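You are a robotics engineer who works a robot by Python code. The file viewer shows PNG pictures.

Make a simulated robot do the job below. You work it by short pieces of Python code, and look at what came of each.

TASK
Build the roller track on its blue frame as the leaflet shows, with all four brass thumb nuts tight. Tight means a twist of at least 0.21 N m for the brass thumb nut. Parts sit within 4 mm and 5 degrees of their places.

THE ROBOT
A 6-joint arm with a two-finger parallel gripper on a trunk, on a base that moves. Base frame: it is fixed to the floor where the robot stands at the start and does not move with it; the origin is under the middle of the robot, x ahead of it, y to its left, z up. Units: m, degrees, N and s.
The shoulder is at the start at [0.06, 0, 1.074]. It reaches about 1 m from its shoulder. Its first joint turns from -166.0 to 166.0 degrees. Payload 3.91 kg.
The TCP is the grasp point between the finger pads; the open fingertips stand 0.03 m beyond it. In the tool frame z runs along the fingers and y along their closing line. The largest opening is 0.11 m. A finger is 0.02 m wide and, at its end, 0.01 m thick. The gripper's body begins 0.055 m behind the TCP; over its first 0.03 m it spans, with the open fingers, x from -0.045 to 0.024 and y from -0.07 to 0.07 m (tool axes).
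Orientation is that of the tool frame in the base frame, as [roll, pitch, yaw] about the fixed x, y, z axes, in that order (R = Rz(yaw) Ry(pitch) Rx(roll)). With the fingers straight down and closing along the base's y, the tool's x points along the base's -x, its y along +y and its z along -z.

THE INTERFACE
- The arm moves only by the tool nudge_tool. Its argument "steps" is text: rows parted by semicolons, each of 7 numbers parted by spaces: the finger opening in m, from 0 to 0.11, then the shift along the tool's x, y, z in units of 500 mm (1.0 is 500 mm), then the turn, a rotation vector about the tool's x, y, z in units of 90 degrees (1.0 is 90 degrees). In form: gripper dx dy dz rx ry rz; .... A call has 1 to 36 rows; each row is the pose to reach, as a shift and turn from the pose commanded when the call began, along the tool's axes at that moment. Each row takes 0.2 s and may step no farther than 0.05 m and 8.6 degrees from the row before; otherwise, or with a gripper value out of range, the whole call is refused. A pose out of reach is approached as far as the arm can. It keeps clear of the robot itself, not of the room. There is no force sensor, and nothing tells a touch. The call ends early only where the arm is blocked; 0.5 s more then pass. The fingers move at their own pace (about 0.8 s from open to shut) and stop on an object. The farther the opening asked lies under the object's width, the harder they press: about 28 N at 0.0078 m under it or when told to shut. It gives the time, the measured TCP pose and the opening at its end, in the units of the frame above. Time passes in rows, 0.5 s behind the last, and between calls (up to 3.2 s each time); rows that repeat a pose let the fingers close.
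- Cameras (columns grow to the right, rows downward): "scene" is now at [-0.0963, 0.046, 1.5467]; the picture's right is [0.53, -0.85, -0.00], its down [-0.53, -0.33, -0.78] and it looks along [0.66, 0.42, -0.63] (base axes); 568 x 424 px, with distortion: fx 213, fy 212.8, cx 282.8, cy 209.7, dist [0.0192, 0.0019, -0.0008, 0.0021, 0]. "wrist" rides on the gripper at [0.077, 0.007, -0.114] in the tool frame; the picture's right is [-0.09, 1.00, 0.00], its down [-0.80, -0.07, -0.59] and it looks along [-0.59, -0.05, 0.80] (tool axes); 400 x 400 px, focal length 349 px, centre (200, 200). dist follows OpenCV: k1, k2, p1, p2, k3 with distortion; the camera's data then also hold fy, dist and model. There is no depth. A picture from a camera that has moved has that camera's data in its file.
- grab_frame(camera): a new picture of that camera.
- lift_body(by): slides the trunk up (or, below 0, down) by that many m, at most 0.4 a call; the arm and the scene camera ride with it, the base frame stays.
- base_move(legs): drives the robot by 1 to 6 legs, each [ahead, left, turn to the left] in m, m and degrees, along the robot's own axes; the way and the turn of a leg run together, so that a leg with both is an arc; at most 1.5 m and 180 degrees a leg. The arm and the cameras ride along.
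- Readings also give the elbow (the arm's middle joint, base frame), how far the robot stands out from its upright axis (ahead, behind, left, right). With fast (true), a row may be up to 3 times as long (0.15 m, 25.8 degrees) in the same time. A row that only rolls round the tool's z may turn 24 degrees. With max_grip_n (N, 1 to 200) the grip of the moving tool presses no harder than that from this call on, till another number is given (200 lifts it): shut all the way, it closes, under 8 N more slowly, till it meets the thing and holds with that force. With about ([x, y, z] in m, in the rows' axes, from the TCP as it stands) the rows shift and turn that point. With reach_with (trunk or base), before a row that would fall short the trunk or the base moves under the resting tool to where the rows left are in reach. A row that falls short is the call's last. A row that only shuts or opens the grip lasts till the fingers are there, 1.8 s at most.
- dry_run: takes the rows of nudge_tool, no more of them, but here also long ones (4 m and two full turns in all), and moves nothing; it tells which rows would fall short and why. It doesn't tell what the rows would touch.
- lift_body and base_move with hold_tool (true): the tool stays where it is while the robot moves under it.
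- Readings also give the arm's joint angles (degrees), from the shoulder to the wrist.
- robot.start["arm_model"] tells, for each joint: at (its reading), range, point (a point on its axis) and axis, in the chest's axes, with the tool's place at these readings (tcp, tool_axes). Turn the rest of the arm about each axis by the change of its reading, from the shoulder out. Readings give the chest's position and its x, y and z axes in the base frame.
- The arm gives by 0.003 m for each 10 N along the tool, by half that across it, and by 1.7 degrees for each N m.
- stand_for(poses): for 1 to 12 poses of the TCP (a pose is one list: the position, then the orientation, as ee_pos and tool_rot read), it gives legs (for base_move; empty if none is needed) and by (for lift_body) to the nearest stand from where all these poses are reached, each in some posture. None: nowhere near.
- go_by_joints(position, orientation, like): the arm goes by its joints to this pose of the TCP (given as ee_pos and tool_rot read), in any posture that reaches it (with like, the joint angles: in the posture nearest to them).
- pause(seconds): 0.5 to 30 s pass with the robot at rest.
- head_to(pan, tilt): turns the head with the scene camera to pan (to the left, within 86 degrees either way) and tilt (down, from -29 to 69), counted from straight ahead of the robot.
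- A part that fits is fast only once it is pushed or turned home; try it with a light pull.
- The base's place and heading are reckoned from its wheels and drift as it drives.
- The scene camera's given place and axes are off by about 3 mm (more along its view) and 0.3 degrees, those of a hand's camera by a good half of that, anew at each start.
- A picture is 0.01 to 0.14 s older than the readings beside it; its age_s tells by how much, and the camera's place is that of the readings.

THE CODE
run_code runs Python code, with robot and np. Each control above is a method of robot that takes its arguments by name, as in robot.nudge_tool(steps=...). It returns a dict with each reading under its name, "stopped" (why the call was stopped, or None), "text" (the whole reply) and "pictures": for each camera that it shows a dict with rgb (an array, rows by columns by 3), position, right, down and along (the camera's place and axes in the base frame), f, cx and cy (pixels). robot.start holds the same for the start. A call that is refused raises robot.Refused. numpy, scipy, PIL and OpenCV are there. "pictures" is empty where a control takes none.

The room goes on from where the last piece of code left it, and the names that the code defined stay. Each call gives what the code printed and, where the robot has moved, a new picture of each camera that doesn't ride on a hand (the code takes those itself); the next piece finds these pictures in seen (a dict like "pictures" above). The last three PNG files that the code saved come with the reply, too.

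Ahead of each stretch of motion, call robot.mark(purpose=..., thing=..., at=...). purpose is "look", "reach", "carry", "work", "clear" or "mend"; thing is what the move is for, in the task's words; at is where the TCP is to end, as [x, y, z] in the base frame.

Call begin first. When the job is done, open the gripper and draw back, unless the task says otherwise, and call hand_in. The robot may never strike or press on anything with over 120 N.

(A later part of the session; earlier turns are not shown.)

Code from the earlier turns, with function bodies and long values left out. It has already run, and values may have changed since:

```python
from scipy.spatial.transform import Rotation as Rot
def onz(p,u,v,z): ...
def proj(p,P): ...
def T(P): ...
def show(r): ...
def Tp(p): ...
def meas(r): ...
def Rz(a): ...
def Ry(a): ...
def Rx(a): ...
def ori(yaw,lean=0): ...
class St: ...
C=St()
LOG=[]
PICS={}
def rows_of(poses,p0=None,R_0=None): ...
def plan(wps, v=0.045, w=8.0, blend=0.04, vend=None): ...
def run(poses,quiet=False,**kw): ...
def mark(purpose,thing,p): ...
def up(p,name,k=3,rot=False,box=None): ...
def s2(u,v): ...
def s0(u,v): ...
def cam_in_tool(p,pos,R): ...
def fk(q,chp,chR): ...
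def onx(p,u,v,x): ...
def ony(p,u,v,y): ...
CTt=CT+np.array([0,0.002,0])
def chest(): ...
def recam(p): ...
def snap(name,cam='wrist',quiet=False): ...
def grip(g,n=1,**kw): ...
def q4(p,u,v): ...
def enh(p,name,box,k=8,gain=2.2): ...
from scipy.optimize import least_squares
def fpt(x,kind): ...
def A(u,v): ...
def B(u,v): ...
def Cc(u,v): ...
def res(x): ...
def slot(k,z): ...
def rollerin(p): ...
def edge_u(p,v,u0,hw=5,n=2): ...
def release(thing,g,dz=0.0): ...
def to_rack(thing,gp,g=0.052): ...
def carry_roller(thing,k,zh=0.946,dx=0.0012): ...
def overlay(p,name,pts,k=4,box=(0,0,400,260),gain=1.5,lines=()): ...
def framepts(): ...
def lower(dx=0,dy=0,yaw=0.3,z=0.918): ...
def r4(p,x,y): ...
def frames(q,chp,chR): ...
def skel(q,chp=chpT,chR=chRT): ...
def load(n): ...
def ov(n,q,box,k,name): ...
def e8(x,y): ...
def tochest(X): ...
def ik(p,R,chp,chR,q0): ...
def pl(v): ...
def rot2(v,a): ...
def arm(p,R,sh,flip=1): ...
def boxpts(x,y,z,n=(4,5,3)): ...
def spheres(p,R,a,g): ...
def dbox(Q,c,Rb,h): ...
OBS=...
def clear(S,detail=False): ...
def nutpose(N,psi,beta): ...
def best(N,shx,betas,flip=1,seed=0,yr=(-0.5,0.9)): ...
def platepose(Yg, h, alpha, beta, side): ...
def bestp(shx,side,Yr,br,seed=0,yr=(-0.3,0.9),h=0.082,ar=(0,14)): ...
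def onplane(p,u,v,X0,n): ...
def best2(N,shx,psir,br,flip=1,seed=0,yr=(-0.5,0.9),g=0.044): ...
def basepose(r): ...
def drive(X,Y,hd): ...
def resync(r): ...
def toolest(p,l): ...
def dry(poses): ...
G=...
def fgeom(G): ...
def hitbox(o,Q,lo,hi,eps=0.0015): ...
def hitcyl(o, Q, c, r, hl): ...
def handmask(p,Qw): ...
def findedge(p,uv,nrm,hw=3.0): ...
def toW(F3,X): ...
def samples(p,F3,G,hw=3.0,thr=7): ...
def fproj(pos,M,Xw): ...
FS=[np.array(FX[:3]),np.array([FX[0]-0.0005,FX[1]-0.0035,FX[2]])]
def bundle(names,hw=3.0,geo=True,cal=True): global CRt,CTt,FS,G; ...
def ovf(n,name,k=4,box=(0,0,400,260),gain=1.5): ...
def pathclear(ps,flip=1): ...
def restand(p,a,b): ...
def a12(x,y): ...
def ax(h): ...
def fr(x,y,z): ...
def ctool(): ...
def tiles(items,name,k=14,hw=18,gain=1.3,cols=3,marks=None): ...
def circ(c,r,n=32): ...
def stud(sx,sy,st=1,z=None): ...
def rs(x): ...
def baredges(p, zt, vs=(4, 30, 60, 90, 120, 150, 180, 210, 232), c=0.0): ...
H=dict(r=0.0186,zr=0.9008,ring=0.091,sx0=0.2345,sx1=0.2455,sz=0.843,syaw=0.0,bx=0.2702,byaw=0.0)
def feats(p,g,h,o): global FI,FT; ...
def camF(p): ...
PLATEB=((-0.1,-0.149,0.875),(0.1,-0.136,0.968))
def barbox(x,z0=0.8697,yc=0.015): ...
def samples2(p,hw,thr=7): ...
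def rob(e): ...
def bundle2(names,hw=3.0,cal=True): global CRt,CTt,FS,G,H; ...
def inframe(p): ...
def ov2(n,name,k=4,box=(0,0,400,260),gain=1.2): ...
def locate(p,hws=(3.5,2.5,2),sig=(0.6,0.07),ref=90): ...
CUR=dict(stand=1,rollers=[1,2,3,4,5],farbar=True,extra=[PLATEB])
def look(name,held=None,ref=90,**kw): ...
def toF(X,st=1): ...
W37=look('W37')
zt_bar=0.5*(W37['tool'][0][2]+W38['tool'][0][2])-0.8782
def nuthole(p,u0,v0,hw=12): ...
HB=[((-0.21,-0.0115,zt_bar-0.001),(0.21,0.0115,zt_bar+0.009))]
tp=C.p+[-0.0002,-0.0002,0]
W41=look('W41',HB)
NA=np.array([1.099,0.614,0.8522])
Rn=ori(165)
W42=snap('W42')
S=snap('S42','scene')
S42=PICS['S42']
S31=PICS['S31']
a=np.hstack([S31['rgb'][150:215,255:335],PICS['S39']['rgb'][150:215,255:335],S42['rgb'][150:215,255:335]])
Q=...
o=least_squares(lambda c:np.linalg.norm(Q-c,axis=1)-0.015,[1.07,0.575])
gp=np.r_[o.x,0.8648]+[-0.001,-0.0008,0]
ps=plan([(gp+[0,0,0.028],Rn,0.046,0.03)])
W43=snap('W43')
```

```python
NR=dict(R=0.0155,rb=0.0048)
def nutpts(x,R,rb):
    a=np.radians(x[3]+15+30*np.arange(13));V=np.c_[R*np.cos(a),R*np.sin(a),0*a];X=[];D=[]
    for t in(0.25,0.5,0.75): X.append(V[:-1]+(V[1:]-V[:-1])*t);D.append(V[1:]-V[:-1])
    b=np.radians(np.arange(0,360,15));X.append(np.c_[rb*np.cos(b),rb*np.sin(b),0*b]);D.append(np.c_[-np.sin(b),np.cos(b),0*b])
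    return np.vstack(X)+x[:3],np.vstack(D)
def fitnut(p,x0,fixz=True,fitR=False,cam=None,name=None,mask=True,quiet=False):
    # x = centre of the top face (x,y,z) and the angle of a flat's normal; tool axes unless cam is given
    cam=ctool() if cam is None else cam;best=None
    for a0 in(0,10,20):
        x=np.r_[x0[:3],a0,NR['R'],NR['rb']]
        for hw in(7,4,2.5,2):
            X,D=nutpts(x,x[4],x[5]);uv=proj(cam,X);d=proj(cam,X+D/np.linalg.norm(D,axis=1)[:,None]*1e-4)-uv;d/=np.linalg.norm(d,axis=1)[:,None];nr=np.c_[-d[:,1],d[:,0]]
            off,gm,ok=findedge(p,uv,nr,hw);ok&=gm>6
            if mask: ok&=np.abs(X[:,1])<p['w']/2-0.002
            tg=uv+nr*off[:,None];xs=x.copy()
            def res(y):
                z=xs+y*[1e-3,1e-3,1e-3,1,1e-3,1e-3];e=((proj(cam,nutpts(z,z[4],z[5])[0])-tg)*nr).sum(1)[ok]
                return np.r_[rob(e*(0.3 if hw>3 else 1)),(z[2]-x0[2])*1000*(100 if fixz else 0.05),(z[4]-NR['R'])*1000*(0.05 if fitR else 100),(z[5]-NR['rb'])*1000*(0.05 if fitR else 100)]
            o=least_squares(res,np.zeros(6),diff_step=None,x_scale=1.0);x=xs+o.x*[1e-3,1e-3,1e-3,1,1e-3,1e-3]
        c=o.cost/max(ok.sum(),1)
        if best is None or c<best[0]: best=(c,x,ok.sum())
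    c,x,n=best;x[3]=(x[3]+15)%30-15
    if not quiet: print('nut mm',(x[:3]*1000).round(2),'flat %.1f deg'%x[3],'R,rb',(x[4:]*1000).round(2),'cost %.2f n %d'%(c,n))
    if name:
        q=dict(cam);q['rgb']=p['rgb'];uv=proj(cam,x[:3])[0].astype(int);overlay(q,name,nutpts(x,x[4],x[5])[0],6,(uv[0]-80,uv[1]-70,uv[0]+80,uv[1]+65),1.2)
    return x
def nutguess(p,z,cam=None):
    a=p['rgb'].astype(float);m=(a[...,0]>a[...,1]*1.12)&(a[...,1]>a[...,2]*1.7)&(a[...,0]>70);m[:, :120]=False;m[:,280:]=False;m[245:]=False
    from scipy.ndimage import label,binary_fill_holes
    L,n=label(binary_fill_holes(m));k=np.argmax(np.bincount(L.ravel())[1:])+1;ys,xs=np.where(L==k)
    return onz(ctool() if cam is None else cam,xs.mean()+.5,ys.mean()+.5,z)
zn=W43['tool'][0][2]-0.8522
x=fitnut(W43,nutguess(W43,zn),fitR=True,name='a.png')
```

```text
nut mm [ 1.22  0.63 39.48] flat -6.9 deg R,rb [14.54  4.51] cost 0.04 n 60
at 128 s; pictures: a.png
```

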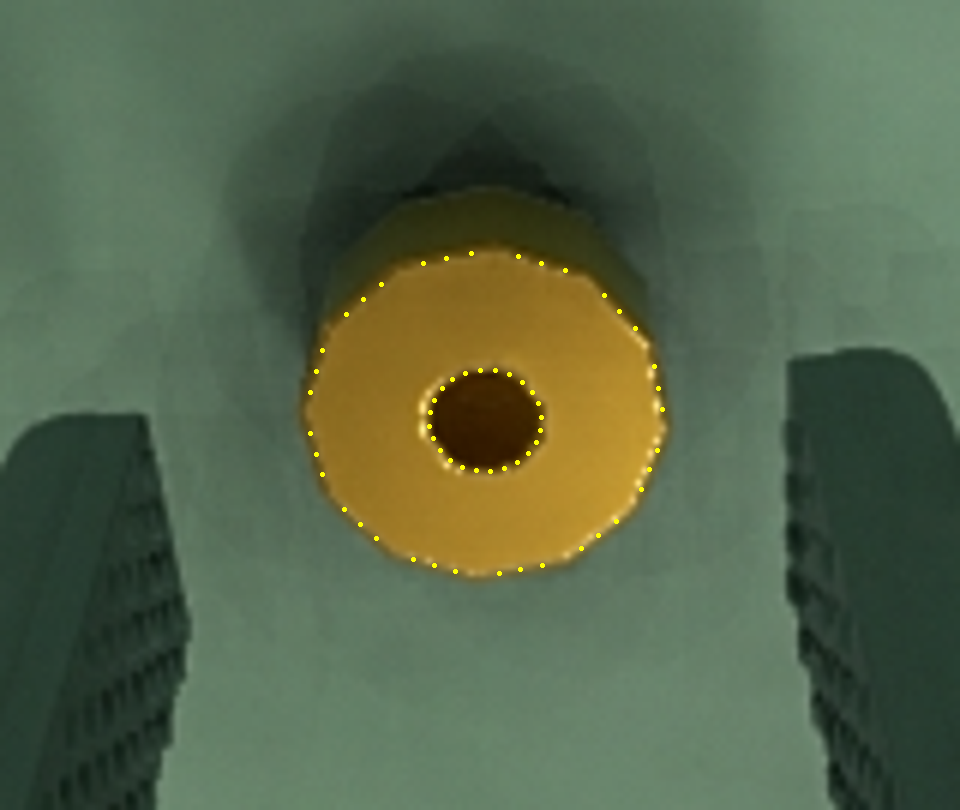

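```python
NR.update(R=0.0146,rb=0.0045)
def take_nut(p,x,g=0.04):
    tp,tR=p['tool'];c=tp+tR@x[:3];tgt=np.r_[c[:2],0.8647]-(tp-C.p)
    R=C.R@Rz(x[3]);mark('reach','brass thumb nut',tgt)
    run(plan([(tgt+[0,0,0.012],R,g,0.012),(tgt,R,g,0.01)],blend=0.005),quiet=True)
    grip(0.018)
take_nut(W43,x)
W44=snap('W44');zn=W44['tool'][0][2]-0.8522;xn=fitnut(W44,np.r_[0,0,zn],name='a.png');xn2=fitnut(W44,np.r_[0,0,zn],fixz=False)
```

```text
t 130.1 stop None cmd [1.0592 0.5797 0.8658] err mm [ 0.821   0.4879 -0.7183] deg [ 0.06  0.4  -0.08] w 0.0274 J [-40.6, 70.4, 0.0, 53.1, 0.3, 56.5, -130.8] chz 1.1214
W44 tool-cmd mm [ 0.7794  0.821  -0.4583] deg [ 0.12  0.3  -0.1 ] | parts [array([ 0.8,  0.5, -0.7]), array([0.6, 1.3, 0.4]), array([ 0.9,  0.7, -1.1])]
nut mm [ 0.15 -0.14 13.16] flat 7.7 deg R,rb [14.6  4.5] cost 0.06 n 46
nut mm [-0.27 -0.16 13.82] flat 9.1 deg R,rb [14.6  4.5] cost 0.03 n 46
at 130 s; pictures: scene, a.png
```

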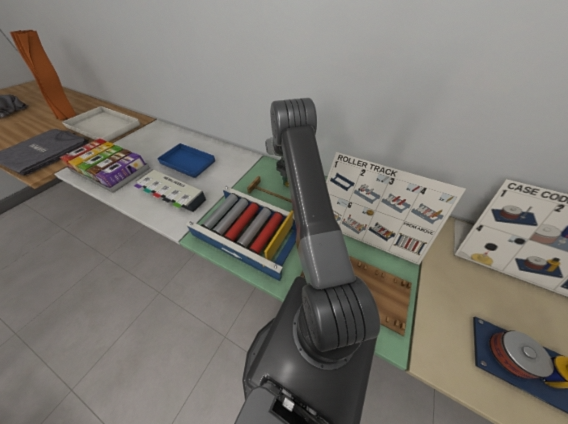

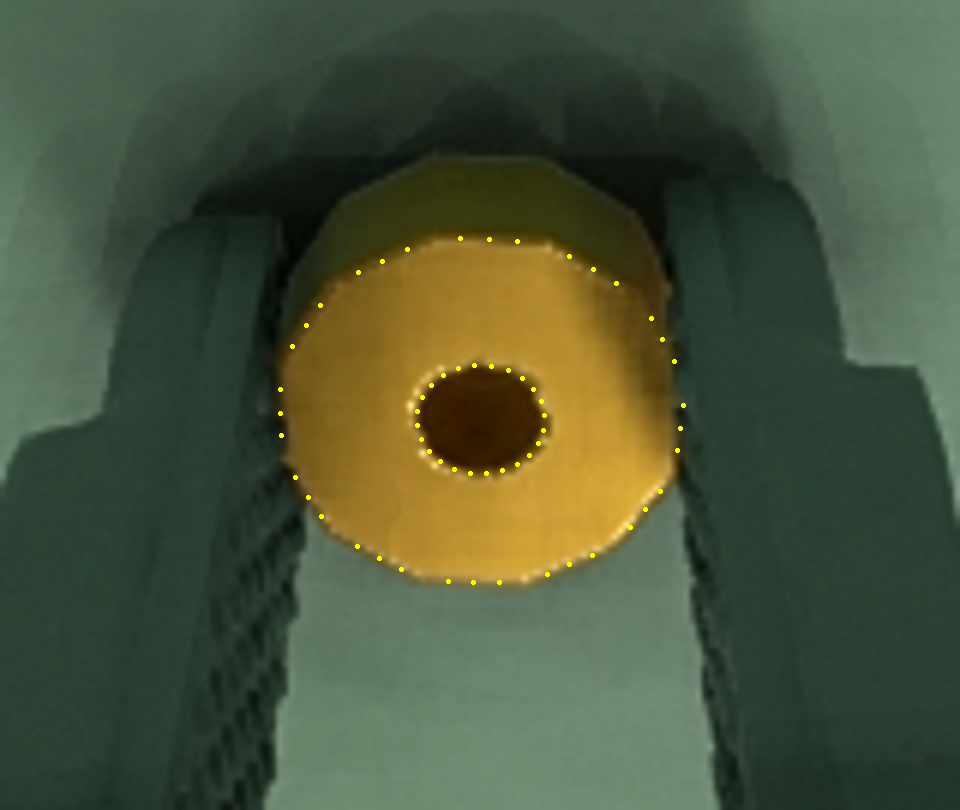

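```python
def studw(sx,sy,z): return fr(sx*0.1099,sy*0.1851,z)
sp=studw(1,1,1.005);Rs=ori(228)
mark('carry','brass thumb nut',studw(1,1,0.957))
ps=plan([(np.r_[C.p[:2],0.96],C.R@Rz(-8),0.018,0.035),(sp+[0.03,-0.03,0.012],ori(222),0.018),(sp+[-0.0005,-0.0005,0],Rs,0.018,0.025)],blend=0.05);pathclear(ps);dry(ps)
run(ps)
HN=[((-0.017,-0.017,0.011),(0.017,0.017,0.032))]
W45=look('W45',HN,228);xn=fitnut(W45,np.r_[0,0,0.0134],fixz=False)
def ovs(p,name,sx,sy,k=4,box=(0,0,400,260),gain=1.2):
    I,uv,nr,o=samples2(p,2);F3=FS[p['stand']];c=lambda z:toW(F3,np.array([sx*0.1099,sy*0.1851,z]))
    overlay(p,name,toW(F3,feats(p,G,H,o)[0][I]),k,box,gain,[circ(c(0.928),0.0035),circ(c(0.913),0.004)])
ovs(W45,'a.png',1,1)
```

```text
[('rest', 20), ('rest', 28), ('rest', 50), ('rest', 68), ('rest', 80), ('rest', 89), ('frame', 89), ('frame', 68), ('frame', 59), ('frame', 59), ('frame', 54), ('frame', 51)]
every row is in reach
t 133.1 stop None cmd [0.8392 0.7702 1.005 ] err mm [-0.9538  1.7067 -1.3   ] deg [ 0.22 -0.06 -0.07] w 0.0274 J [-66.2, 58.2, 0.0, 53.5, 0.0, 68.0, -161.2] chz 1.1219
W45 tool-cmd mm [-0.932   1.6797 -0.6359] deg [ 0.18 -0.06 -0.08] | parts [array([-1. ,  1.7, -1.3]), array([-2.3,  2.8,  0.5]), array([ 0.5,  0.6, -1.1])]
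locate n 72 shift [ 0.72 -1.06  0.08 -0.02 -0.02  0.05] sd [0.24 0.22 0.36 0.07 0.07 0.04] in frame mm [ 109.19  185.23 1004.45] rot [ 0.16 -0.07 -0.57]
nut mm [-1.2  -0.33 15.39] flat 9.1 deg R,rb [14.6  4.5] cost 0.15 n 45
at 133 s; pictures: scene, a.png
```

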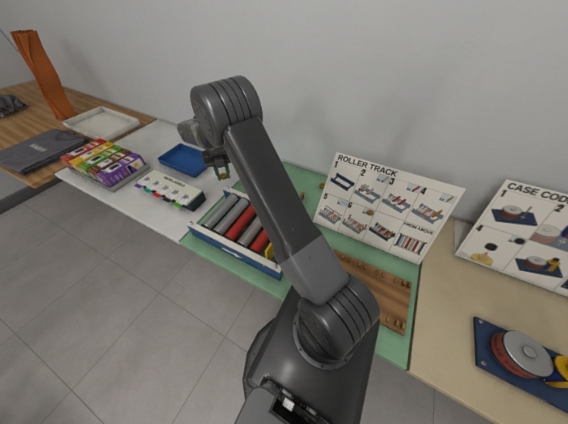

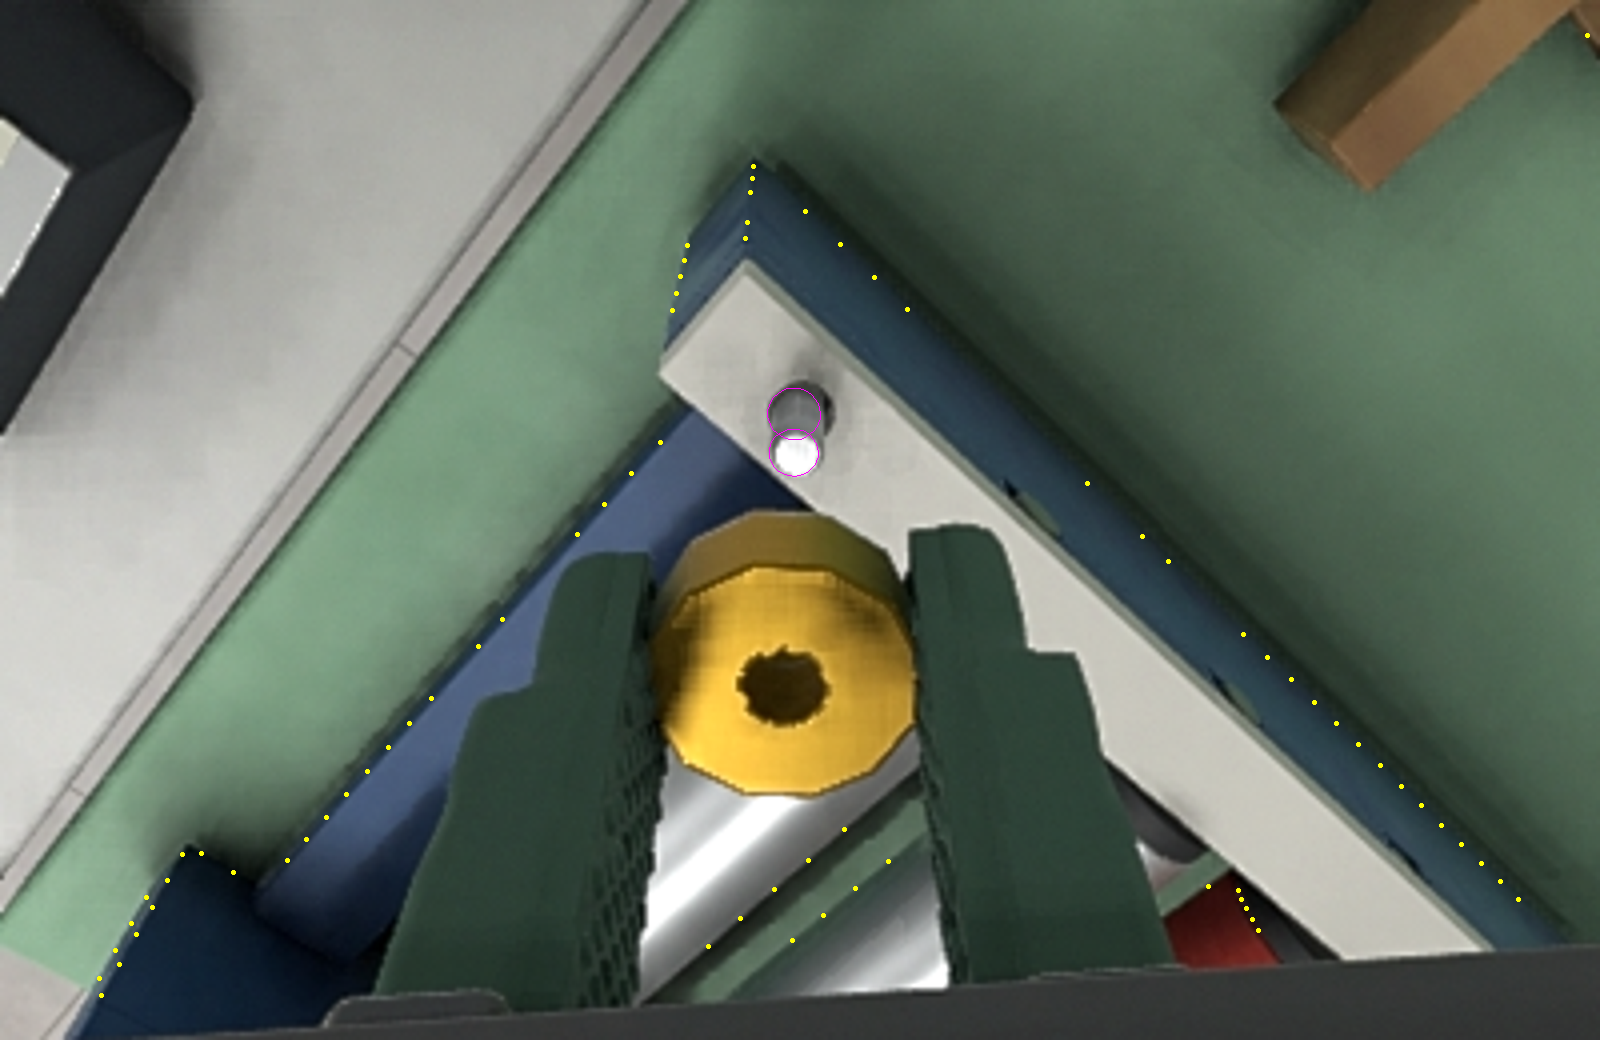

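```python
tp=C.p+[0.0005,-0.0002,0]
run(plan([(np.r_[tp[:2],0.975],C.R,0.018,0.016),(np.r_[tp[:2],0.960],C.R,0.018,0.008)]))
W46=look('W46',HN,228);ovs(W46,'a.png',1,1,3)
```

```text
t 134.4 stop None cmd [0.8397 0.77   0.96  ] err mm [ 0.1777  0.6826 -0.6   ] deg [ 0.22 -0.06 -0.07] w 0.0274 J [-66.1, 61.7, 0.0, 54.4, 0.0, 63.7, -161.2] chz 1.1219
W46 tool-cmd mm [-0.1568  1.7146 -0.334 ] deg [ 0.18 -0.08 -0.13] | parts [array([ 0.2,  0.7, -0.6]), array([-1.5,  3. ,  0.5]), array([ 0.8,  1.4, -0.9])]
locate n 28 shift [ 0.38 -0.61 -0.1  -0.01 -0.01 -0.08] sd [0.26 0.21 0.56 0.07 0.07 0.05] in frame mm [110.13 185.51 959.56] rot [ 0.17 -0.09 -0.75]
at 134 s; pictures: scene, a.png
```

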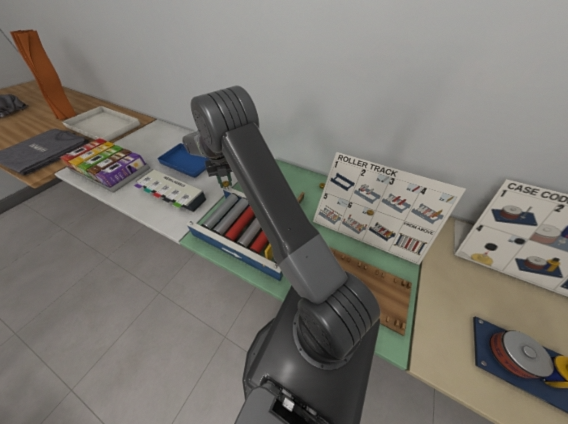

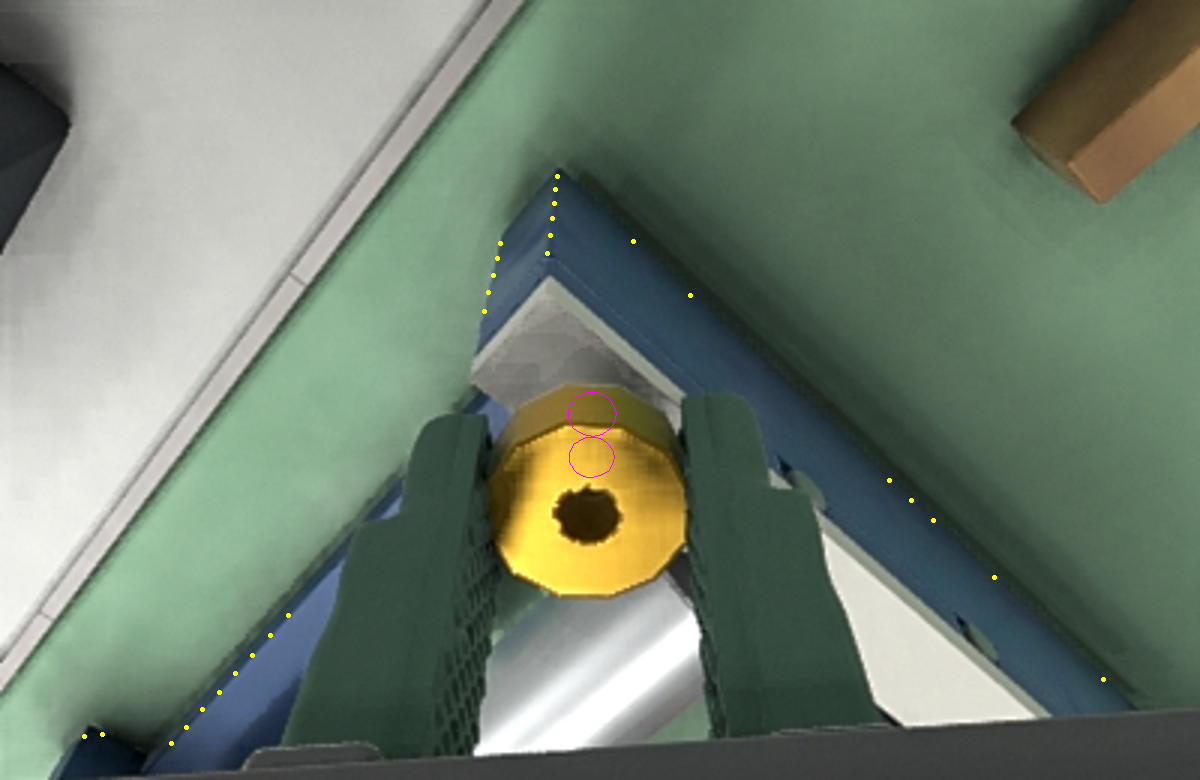

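```python
mark('work','brass thumb nut',studw(1,1,0.942))
tp=C.p+[-0.0001,-0.0003,0]
run([(tp-[0,0,d],C.R,0.018) for d in(0.0015,0.003,0.0045,0.006)])
W47=look('W47',HN,228);ovs(W47,'a.png',1,1,3);fitnut(W47,np.r_[0,0,0.0134]);fitnut(W46,np.r_[0,0,0.0134])
```

```text
t 135.5 stop None cmd [0.8396 0.7697 0.954 ] err mm [-0.8717  0.2022  0.2   ] deg [ 0.22 -0.06 -0.07] w 0.0274 J [-66.0, 62.1, 0.0, 54.7, 0.0, 62.9, -161.3] chz 1.1219
W47 tool-cmd mm [0.707  0.9819 0.0149] deg [ 0.17 -0.09 -0.13] | parts [array([-0.9,  0.2,  0.2]), array([-0.5,  2.4,  0.4]), array([ 3.5,  0.4, -0.5])]
locate n 20 shift [ 0.75 -0.29 -0.21 -0.   -0.02 -0.05] sd [0.41 0.24 0.56 0.07 0.07 0.06] in frame mm [111.25 184.78 953.8 ] rot [ 0.17 -0.11 -0.71]
nut mm [ 0.03 -0.3  13.4 ] flat 7.0 deg R,rb [14.6  4.5] cost 0.12 n 48
nut mm [ 0.03 -0.28 13.4 ] flat 7.1 deg R,rb [14.6  4.5] cost 0.13 n 48
at 136 s; pictures: scene, a.png
```

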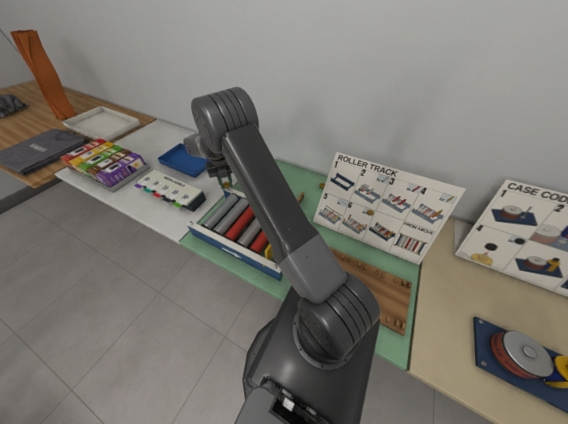

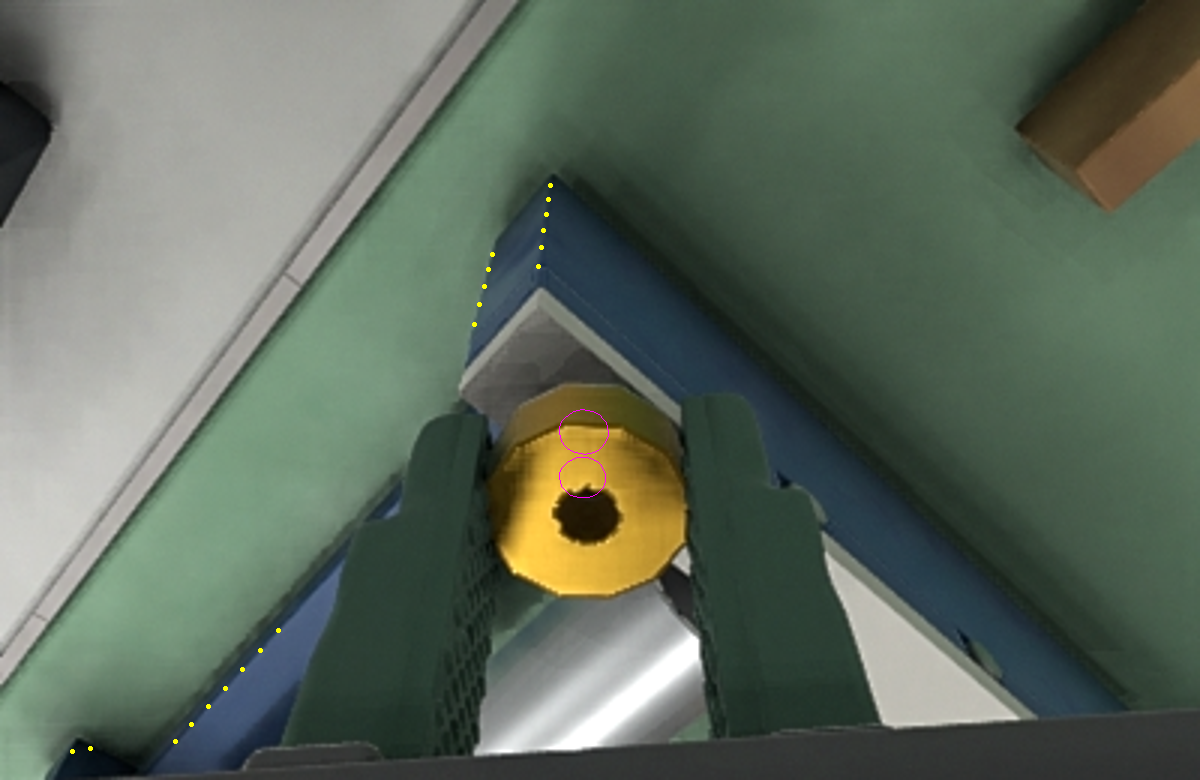

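```python
tp=C.p+[-0.0004,0.0001,0]
run([(tp-[0,0,d],C.R,0.018) for d in(0.0015,0.003,0.0045)])
W48=look('W48',HN,228);ovs(W48,'a.png',1,1,3);fitnut(W48,np.r_[0,0,0.0134]);print(C.r['text'])
```

```text
t 136.6 stop None cmd [0.8392 0.7698 0.9495] err mm [ 0.4502  1.1022 -0.9   ] deg [ 0.22 -0.06 -0.07] w 0.0274 J [-66.1, 62.4, 0.0, 54.9, 0.0, 62.5, -161.2] chz 1.1219
W48 tool-cmd mm [-0.2436  0.939  -0.1164] deg [ 0.16 -0.02 -0.13] | parts [array([ 0.5,  1.1, -0.9]), array([-1.5,  1.9,  0.4]), array([ 0.3, -0.2,  0.1])]
locate n 17 shift [ 0.96 -0.35 -0.31 -0.   -0.03 -0.05] sd [0.41 0.24 0.57 0.07 0.07 0.06] in frame mm [110.11 184.78 949.07] rot [ 0.15 -0.05 -0.72]
nut mm [ 0.02 -0.27 13.4 ] flat 5.9 deg R,rb [14.6  4.5] cost 0.13 n 47
t: 136.6
ee_pos: [0.4247, 1.0578, 0.9486]
tool_rot: [-179.9, -0.2, 73.5]
gripper_width: 0.0274
joint angles: [-66.1, 62.4, 0.0, 54.9, 0.0, 62.5, -161.2]
elbow: [0.3689, 0.753, 1.3644]
joints allow a turn about the tool's z of: [330.0, -10.0]
trunk travel left (down, up): [-0.537, 0.003]
robot x, y, heading: [0.3333, 0.3707, 26.5]
stands out: [0.469, 0.28, 0.655, 0.28]
chest position: [0.33, 0.3744, 1.1219]
chest axes: [[0.8976, 0.4408, -0.0006], [-0.4408, 0.8976, -0.0023], [-0.0005, 0.0023, 1.0]]
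head pan, tilt: [28.0, 49.9]
at 137 s; pictures: scene, a.png
```

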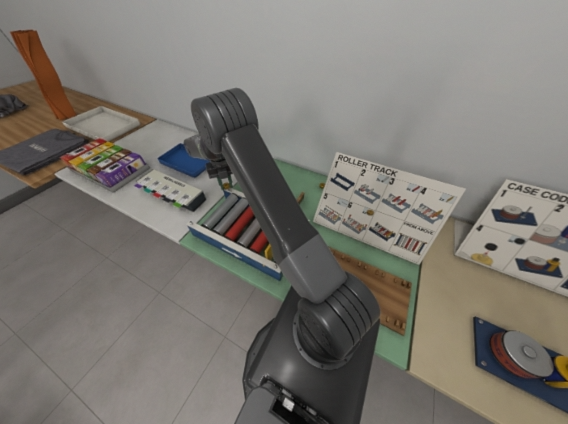

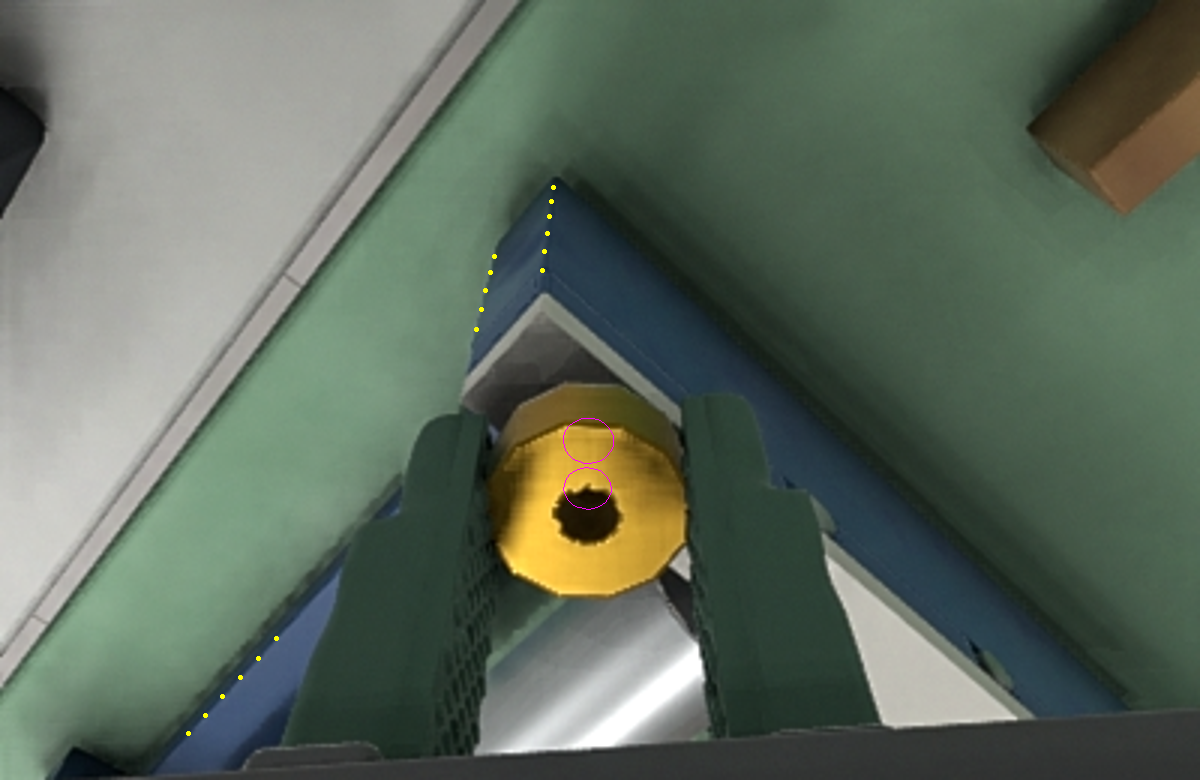

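```python
tp=C.p.copy()
run([(tp-[0,0,d],C.R,0.018) for d in(0.0015,0.003,0.0045)])
W49=look('W49',HN,228);ovs(W49,'a.png',1,1,3);fitnut(W49,np.r_[0,0,0.0134])
```

```text
t 137.3 stop None cmd [0.8392 0.7698 0.945 ] err mm [-0.1225  0.6003  2.7   ] deg [ 0.15 -0.13 -0.17] w 0.0274 J [-66.1, 62.6, 0.0, 54.8, 0.0, 62.4, -161.2] chz 1.122
W49 tool-cmd mm [-0.0899  0.4289  2.8681] deg [ 0.1  -0.08 -0.15] | parts [array([-0.1,  0.6,  2.7]), array([-1.4,  1.9,  3.6]), array([ 1.2, -1.2,  2.3])]
locate n 22 shift [ 0.77 -0.44 -0.35 -0.   -0.02 -0.07] sd [0.28 0.2  0.56 0.07 0.07 0.06] in frame mm [110.07 184.19 947.51] rot [ 0.1  -0.1  -0.77]
nut mm [ 0.2  -0.24 13.4 ] flat 6.6 deg R,rb [14.6  4.5] cost 0.12 n 47
at 137 s; pictures: scene, a.png
```

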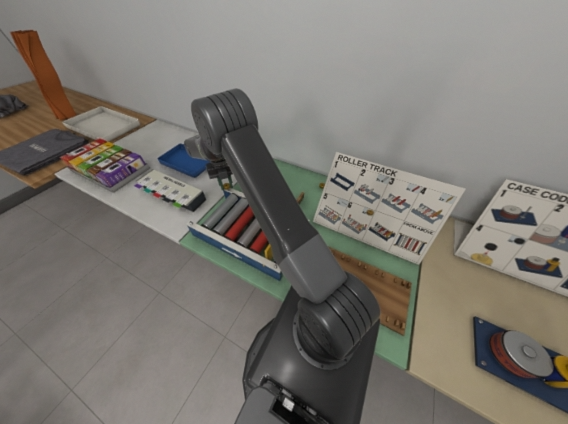

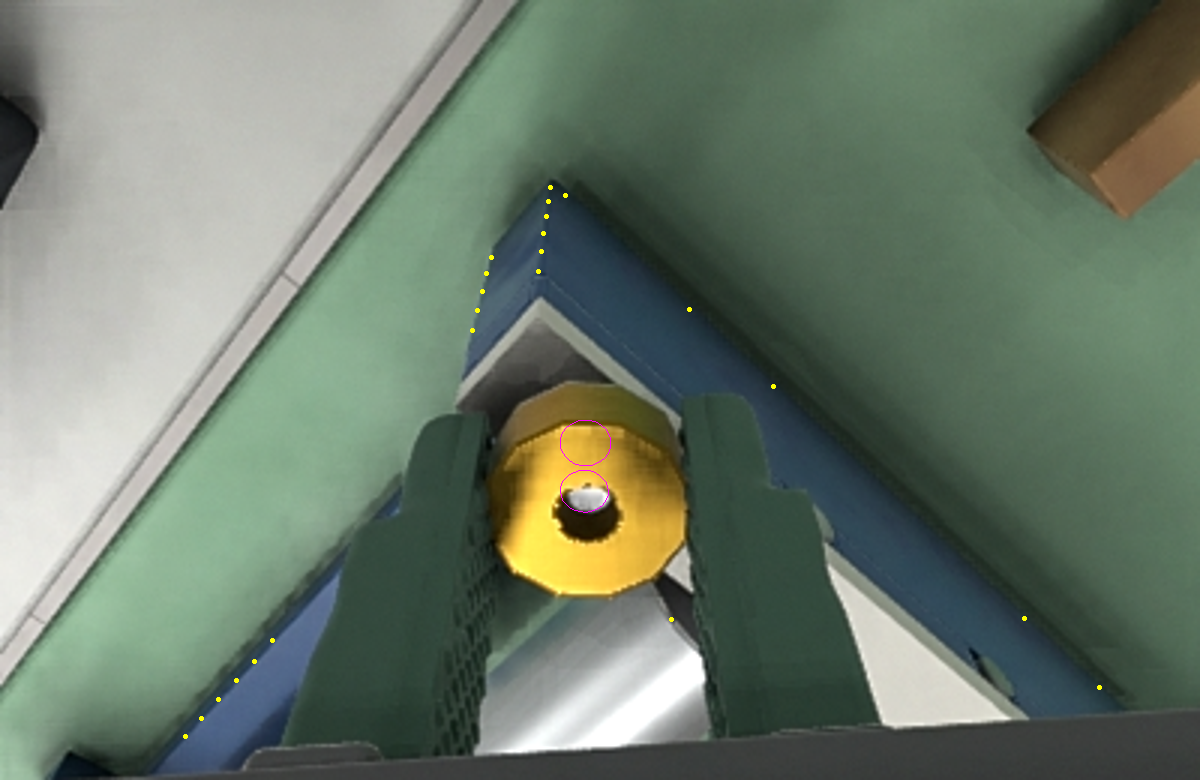

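```python
def roll(ang,g,dz=0.0,step=23.0,pre=(),post=(),dxy=(0,0),quiet=False,**kw):
    # roll round the tool's z (positive = clockwise from above), sinking by dz on the way
    n=max(1,int(np.ceil(abs(ang)/step)));sp=np.ones(n+(1 if n>3 else 0))
    if n>3: sp[0]=sp[-1]=0.5
    fr_=np.cumsum(sp)/sp.sum();d=C.R.T@np.array([dxy[0],dxy[1],-dz])/0.5
    row=lambda gg,f:'%.4f %.6f %.6f %.6f 0 0 %.6f'%(gg,*(d*f),ang*f/90)
    rows=[row(x,0) for x in pre]+[row(g,f) for f in fr_]+[row(x,1) for x in post]
    r=robot.nudge_tool(steps='; '.join(rows),**kw)
    C.p=C.p+[dxy[0],dxy[1],-dz];C.R=C.R@Rz(ang);C.g=post[-1] if post else g;C.r=r;mp,mR=meas(r)
    LOG.append((C.p.copy(),C.R.copy(),mp,mR,r['joint angles'],r['gripper_width']))
    if not quiet or r['stopped']: print('t',r['t'],'stop',r['stopped'],'cmd',C.p,'err mm',(mp-C.p)*1000,'deg',Rot.from_matrix(mR@C.R.T).as_rotvec(degrees=True).round(2),'w',r['gripper_width'],'J',r['joint angles'])
    if r['stopped'] or 'out of reach' in r['text']: print(r['text'])
    return r
print(robot.dry_run(steps='0.018 0 0 0.001 0 0 1.8; 0.018 0 0 0.002 0 0 3.6')['text'])
roll(325,0.018)
W50=look('W50',HN,228-325);ovs(W50,'a.png',1,1,3);fitnut(W50,np.r_[0,0,0.0134])
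```

```text
every row is in reach
t 140.9 stop None cmd [0.8392 0.7698 0.945 ] err mm [-0.2714  1.4476  2.    ] deg [ 0.1  -0.01 -0.07] w 0.0274 J [-66.0, 62.8, 0.0, 54.7, 0.1, 62.5, 163.7]
W50 tool-cmd mm [0.2049 0.8683 1.5686] deg [ 0.01  0.06 -0.1 ] | parts [array([-0.3,  1.4,  2. ]), array([-0.8,  1.4,  1.5]), array([ 1.7, -0.2,  1.2])]
locate n 56 shift [ 0.64 -0.25  0.51 -0.    0.02  0.07] sd [0.16 0.18 0.33 0.07 0.06 0.06] in frame mm [110.24 184.82 947.08] rot [ 0.01  0.08 -0.57]
nut mm [ 0.2  -0.01 13.4 ] flat 8.8 deg R,rb [14.6  4.5] cost 0.20 n 46
at 141 s; pictures: scene, a.png
```

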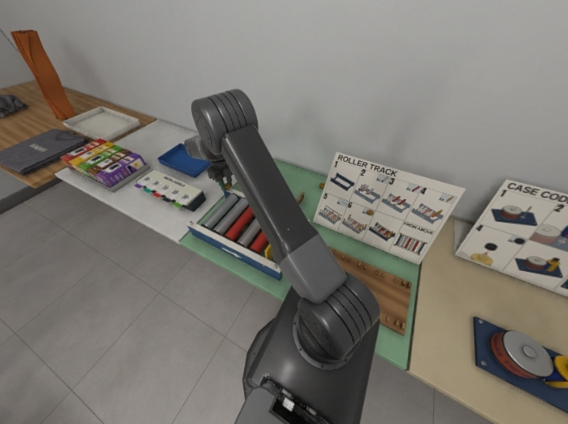

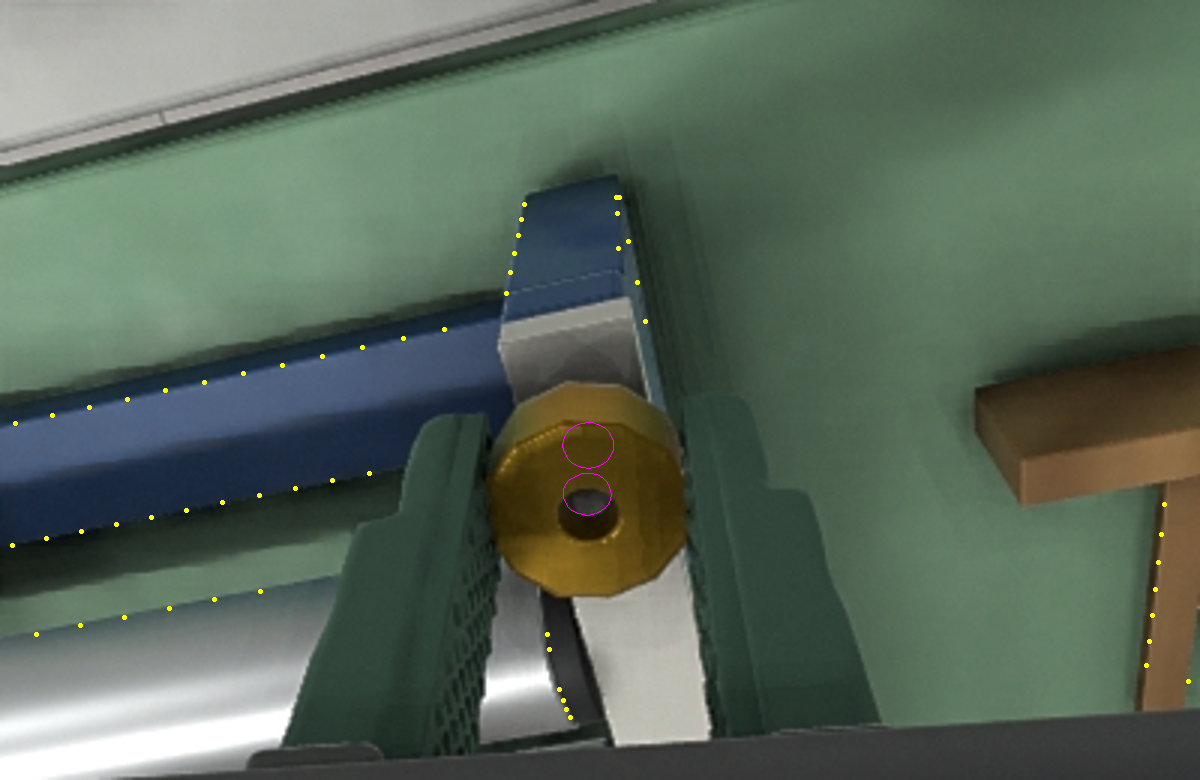

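```python
def stroke(back=330,fwd=330,feed=0.0011,up_=0.0,g=0.018,dxy=(0,0),**kw):
    # open, wind back, grip, turn clockwise: one call
    def prof(ang,step=23.6):
        n=max(1,int(np.ceil(abs(ang)/step)));sp=np.ones(n+(1 if n>3 else 0))
        if n>3: sp[0]=sp[-1]=0.5
        return np.cumsum(sp)/sp.sum()
    d1=C.R.T@np.array([dxy[0],dxy[1],up_])/0.5;d2=C.R.T@np.array([0,0,-feed])/0.5
    row=lambda gg,d,a:'%.4f %.6f %.6f %.6f 0 0 %.6f'%(gg,*d,a/90)
    rows=[row(0.038,d1*0,0)]+[row(0.038,d1*f,-back*f) for f in prof(back)]+[row(g,d1,-back)]+[row(g,d1+d2*f,-back+fwd*f) for f in prof(fwd)]
    r=robot.nudge_tool(steps='; '.join(rows),**kw)
    C.p=C.p+[dxy[0],dxy[1],up_-feed];C.R=C.R@Rz(fwd-back);C.g=g;C.r=r;mp,mR=meas(r)
    LOG.append((C.p.copy(),C.R.copy(),mp,mR,r['joint angles'],r['gripper_width']))
    print('t',r['t'],'stop',r['stopped'],'cmd',C.p,'err mm',(mp-C.p)*1000,'deg',Rot.from_matrix(mR@C.R.T).as_rotvec(degrees=True).round(2),'w',r['gripper_width'],'J',r['joint angles'])
    if r['stopped'] or 'out of reach' in r['text']: print(r['text'])
    return r
def yawof(R): return np.degrees(np.arctan2(-R[1,0],-R[0,0]))
def nutstate(name,sx,sy,img='a.png'):
    p=look(name,HN,yawof(C.R)-FS[CUR['stand']][2]);tp,tR=p['tool'];x=fitnut(p,np.r_[0,0,0.0134],quiet=True)
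    o=tp+tR@CTt;d=tp+tR@x[:3]-o;s_=studw(sx,sy,0);t=((s_-o)[:2]@d[:2])/(d[:2]@d[:2])
    print('   nut top z %.2f (seated 928.9), flat in tool %.1f, lateral %.2f'%((o+d*t)[2]*1000,x[3],x[1]*1000))
    if img: ovs(p,img,sx,sy,6,(110,80,290,230))
    return (o+d*t)[2]
for n in('W49','W50'):
    p=PICS[n];tp,tR=p['tool'];x=fitnut(p,np.r_[0,0,0.0134],quiet=True);o=tp+tR@CTt;d=tp+tR@x[:3]-o;s_=studw(1,1,0);t=((s_-o)[:2]@d[:2])/(d[:2]@d[:2]);print(n,(o+d*t)[2])
stroke(330,330,up_=0.001)
nutstate('W51',1,1)
```

```text
W49 0.9345410491624824
W50 0.9336730511250194
t 148.9 stop None cmd [0.8392 0.7698 0.9449] err mm [-0.4286  0.1925  1.    ] deg [ 0.1  -0.01 -0.07] w 0.0288 J [-66.1, 62.8, 0.0, 54.7, 0.0, 62.4, 163.7]
W51 tool-cmd mm [0.1027 0.8031 1.3359] deg [-0.   -0.03 -0.08] | parts [array([-0.4,  0.2,  1. ]), array([-1.3,  2.3,  1.6]), array([ 2. , -0.1,  1.4])]
locate n 58 shift [ 0.57 -0.19 -0.12  0.01  0.02  0.03] sd [0.15 0.18 0.33 0.07 0.06 0.06] in frame mm [110.07 184.82 946.12] rot [ 0.01 -0.01 -0.04]
   nut top z 932.32 (seated 928.9), flat in tool 9.7, lateral 0.05
at 149 s; pictures: scene, a.png
```

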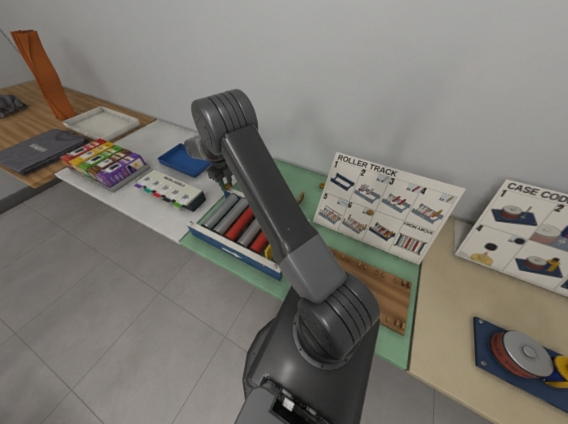

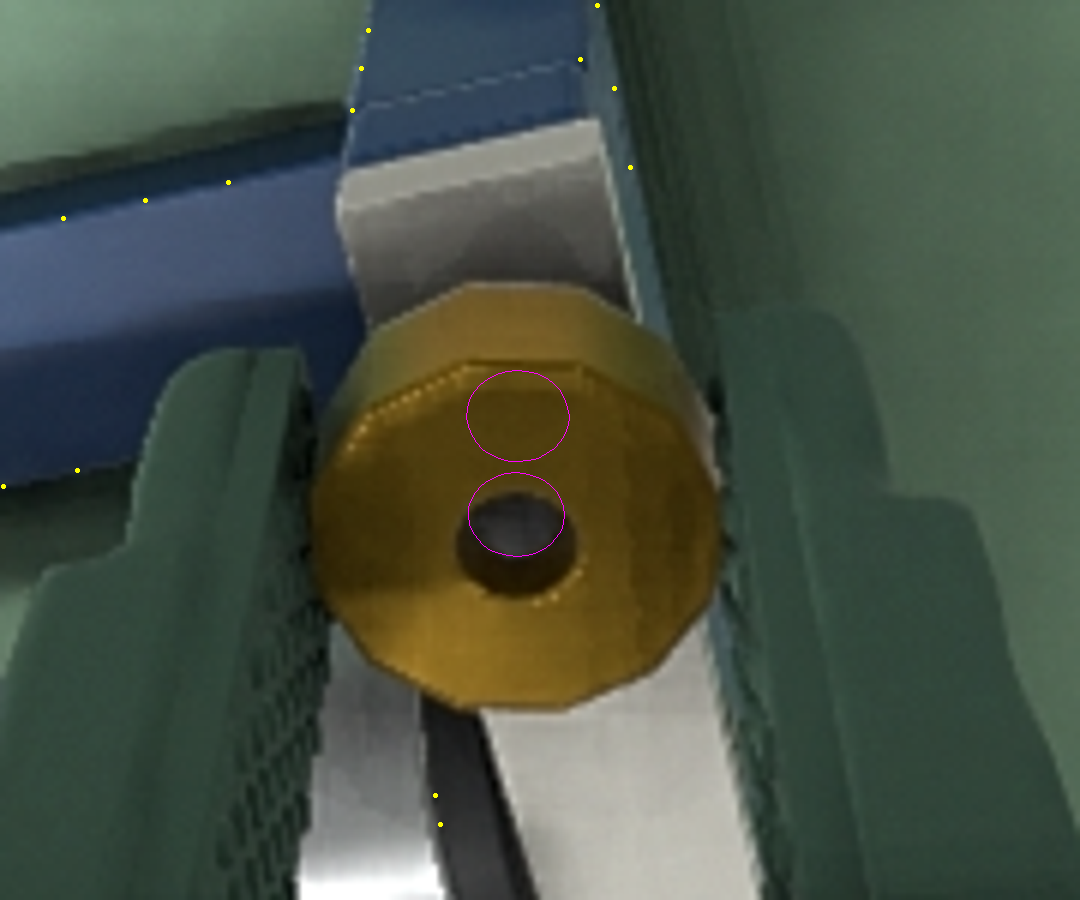

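```python
stroke(330,330)
z=nutstate('W52',1,1,'a.png')
if z>0.9304:
    stroke(330,330);z=nutstate('W53',1,1,'b.png')
```

```text
t 156.9 stop None cmd [0.8392 0.7698 0.9438] err mm [0.5089 0.2982 0.9   ] deg [-0.   -0.    0.03] w 0.0288 J [-66.1, 63.0, 0.0, 54.6, 0.0, 62.4, 163.6]
W52 tool-cmd mm [0.4445 0.8534 0.5435] deg [-0.07  0.02  0.  ] | parts [array([0.5, 0.3, 0.9]), array([-1.2,  2.4,  0.9]), array([ 2. , -0.1, -0.2])]
locate n 51 shift [ 0.5  -0.06  0.3   0.01  0.02  0.06] sd [0.16 0.18 0.33 0.07 0.06 0.06] in frame mm [110.34 184.99 944.64] rot [-0.06  0.05  0.06]
   nut top z 931.08 (seated 928.9), flat in tool 10.0, lateral 0.00
t 164.8 stop None cmd [0.8392 0.7698 0.9427] err mm [1.0307 1.157  0.8   ] deg [ 0.1  -0.01 -0.07] w 0.0292 J [-66.1, 63.0, 0.0, 54.8, 0.1, 62.1, 163.7]
W53 tool-cmd mm [0.7541 1.182  0.4627] deg [ 0.05  0.02 -0.11] | parts [array([1. , 1.2, 0.8]), array([-1.5,  2.1,  0.8]), array([ 2.7,  0.3, -0.3])]
locate n 51 shift [ 0.16 -0.45  0.3   0.    0.03  0.03] sd [0.15 0.18 0.33 0.07 0.06 0.06] in frame mm [110.32 184.93 943.47] rot [ 0.05  0.05 -0.07]
   nut top z 930.51 (seated 928.9), flat in tool 12.4, lateral -0.11
at 165 s; pictures: scene, a.png, b.png
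```

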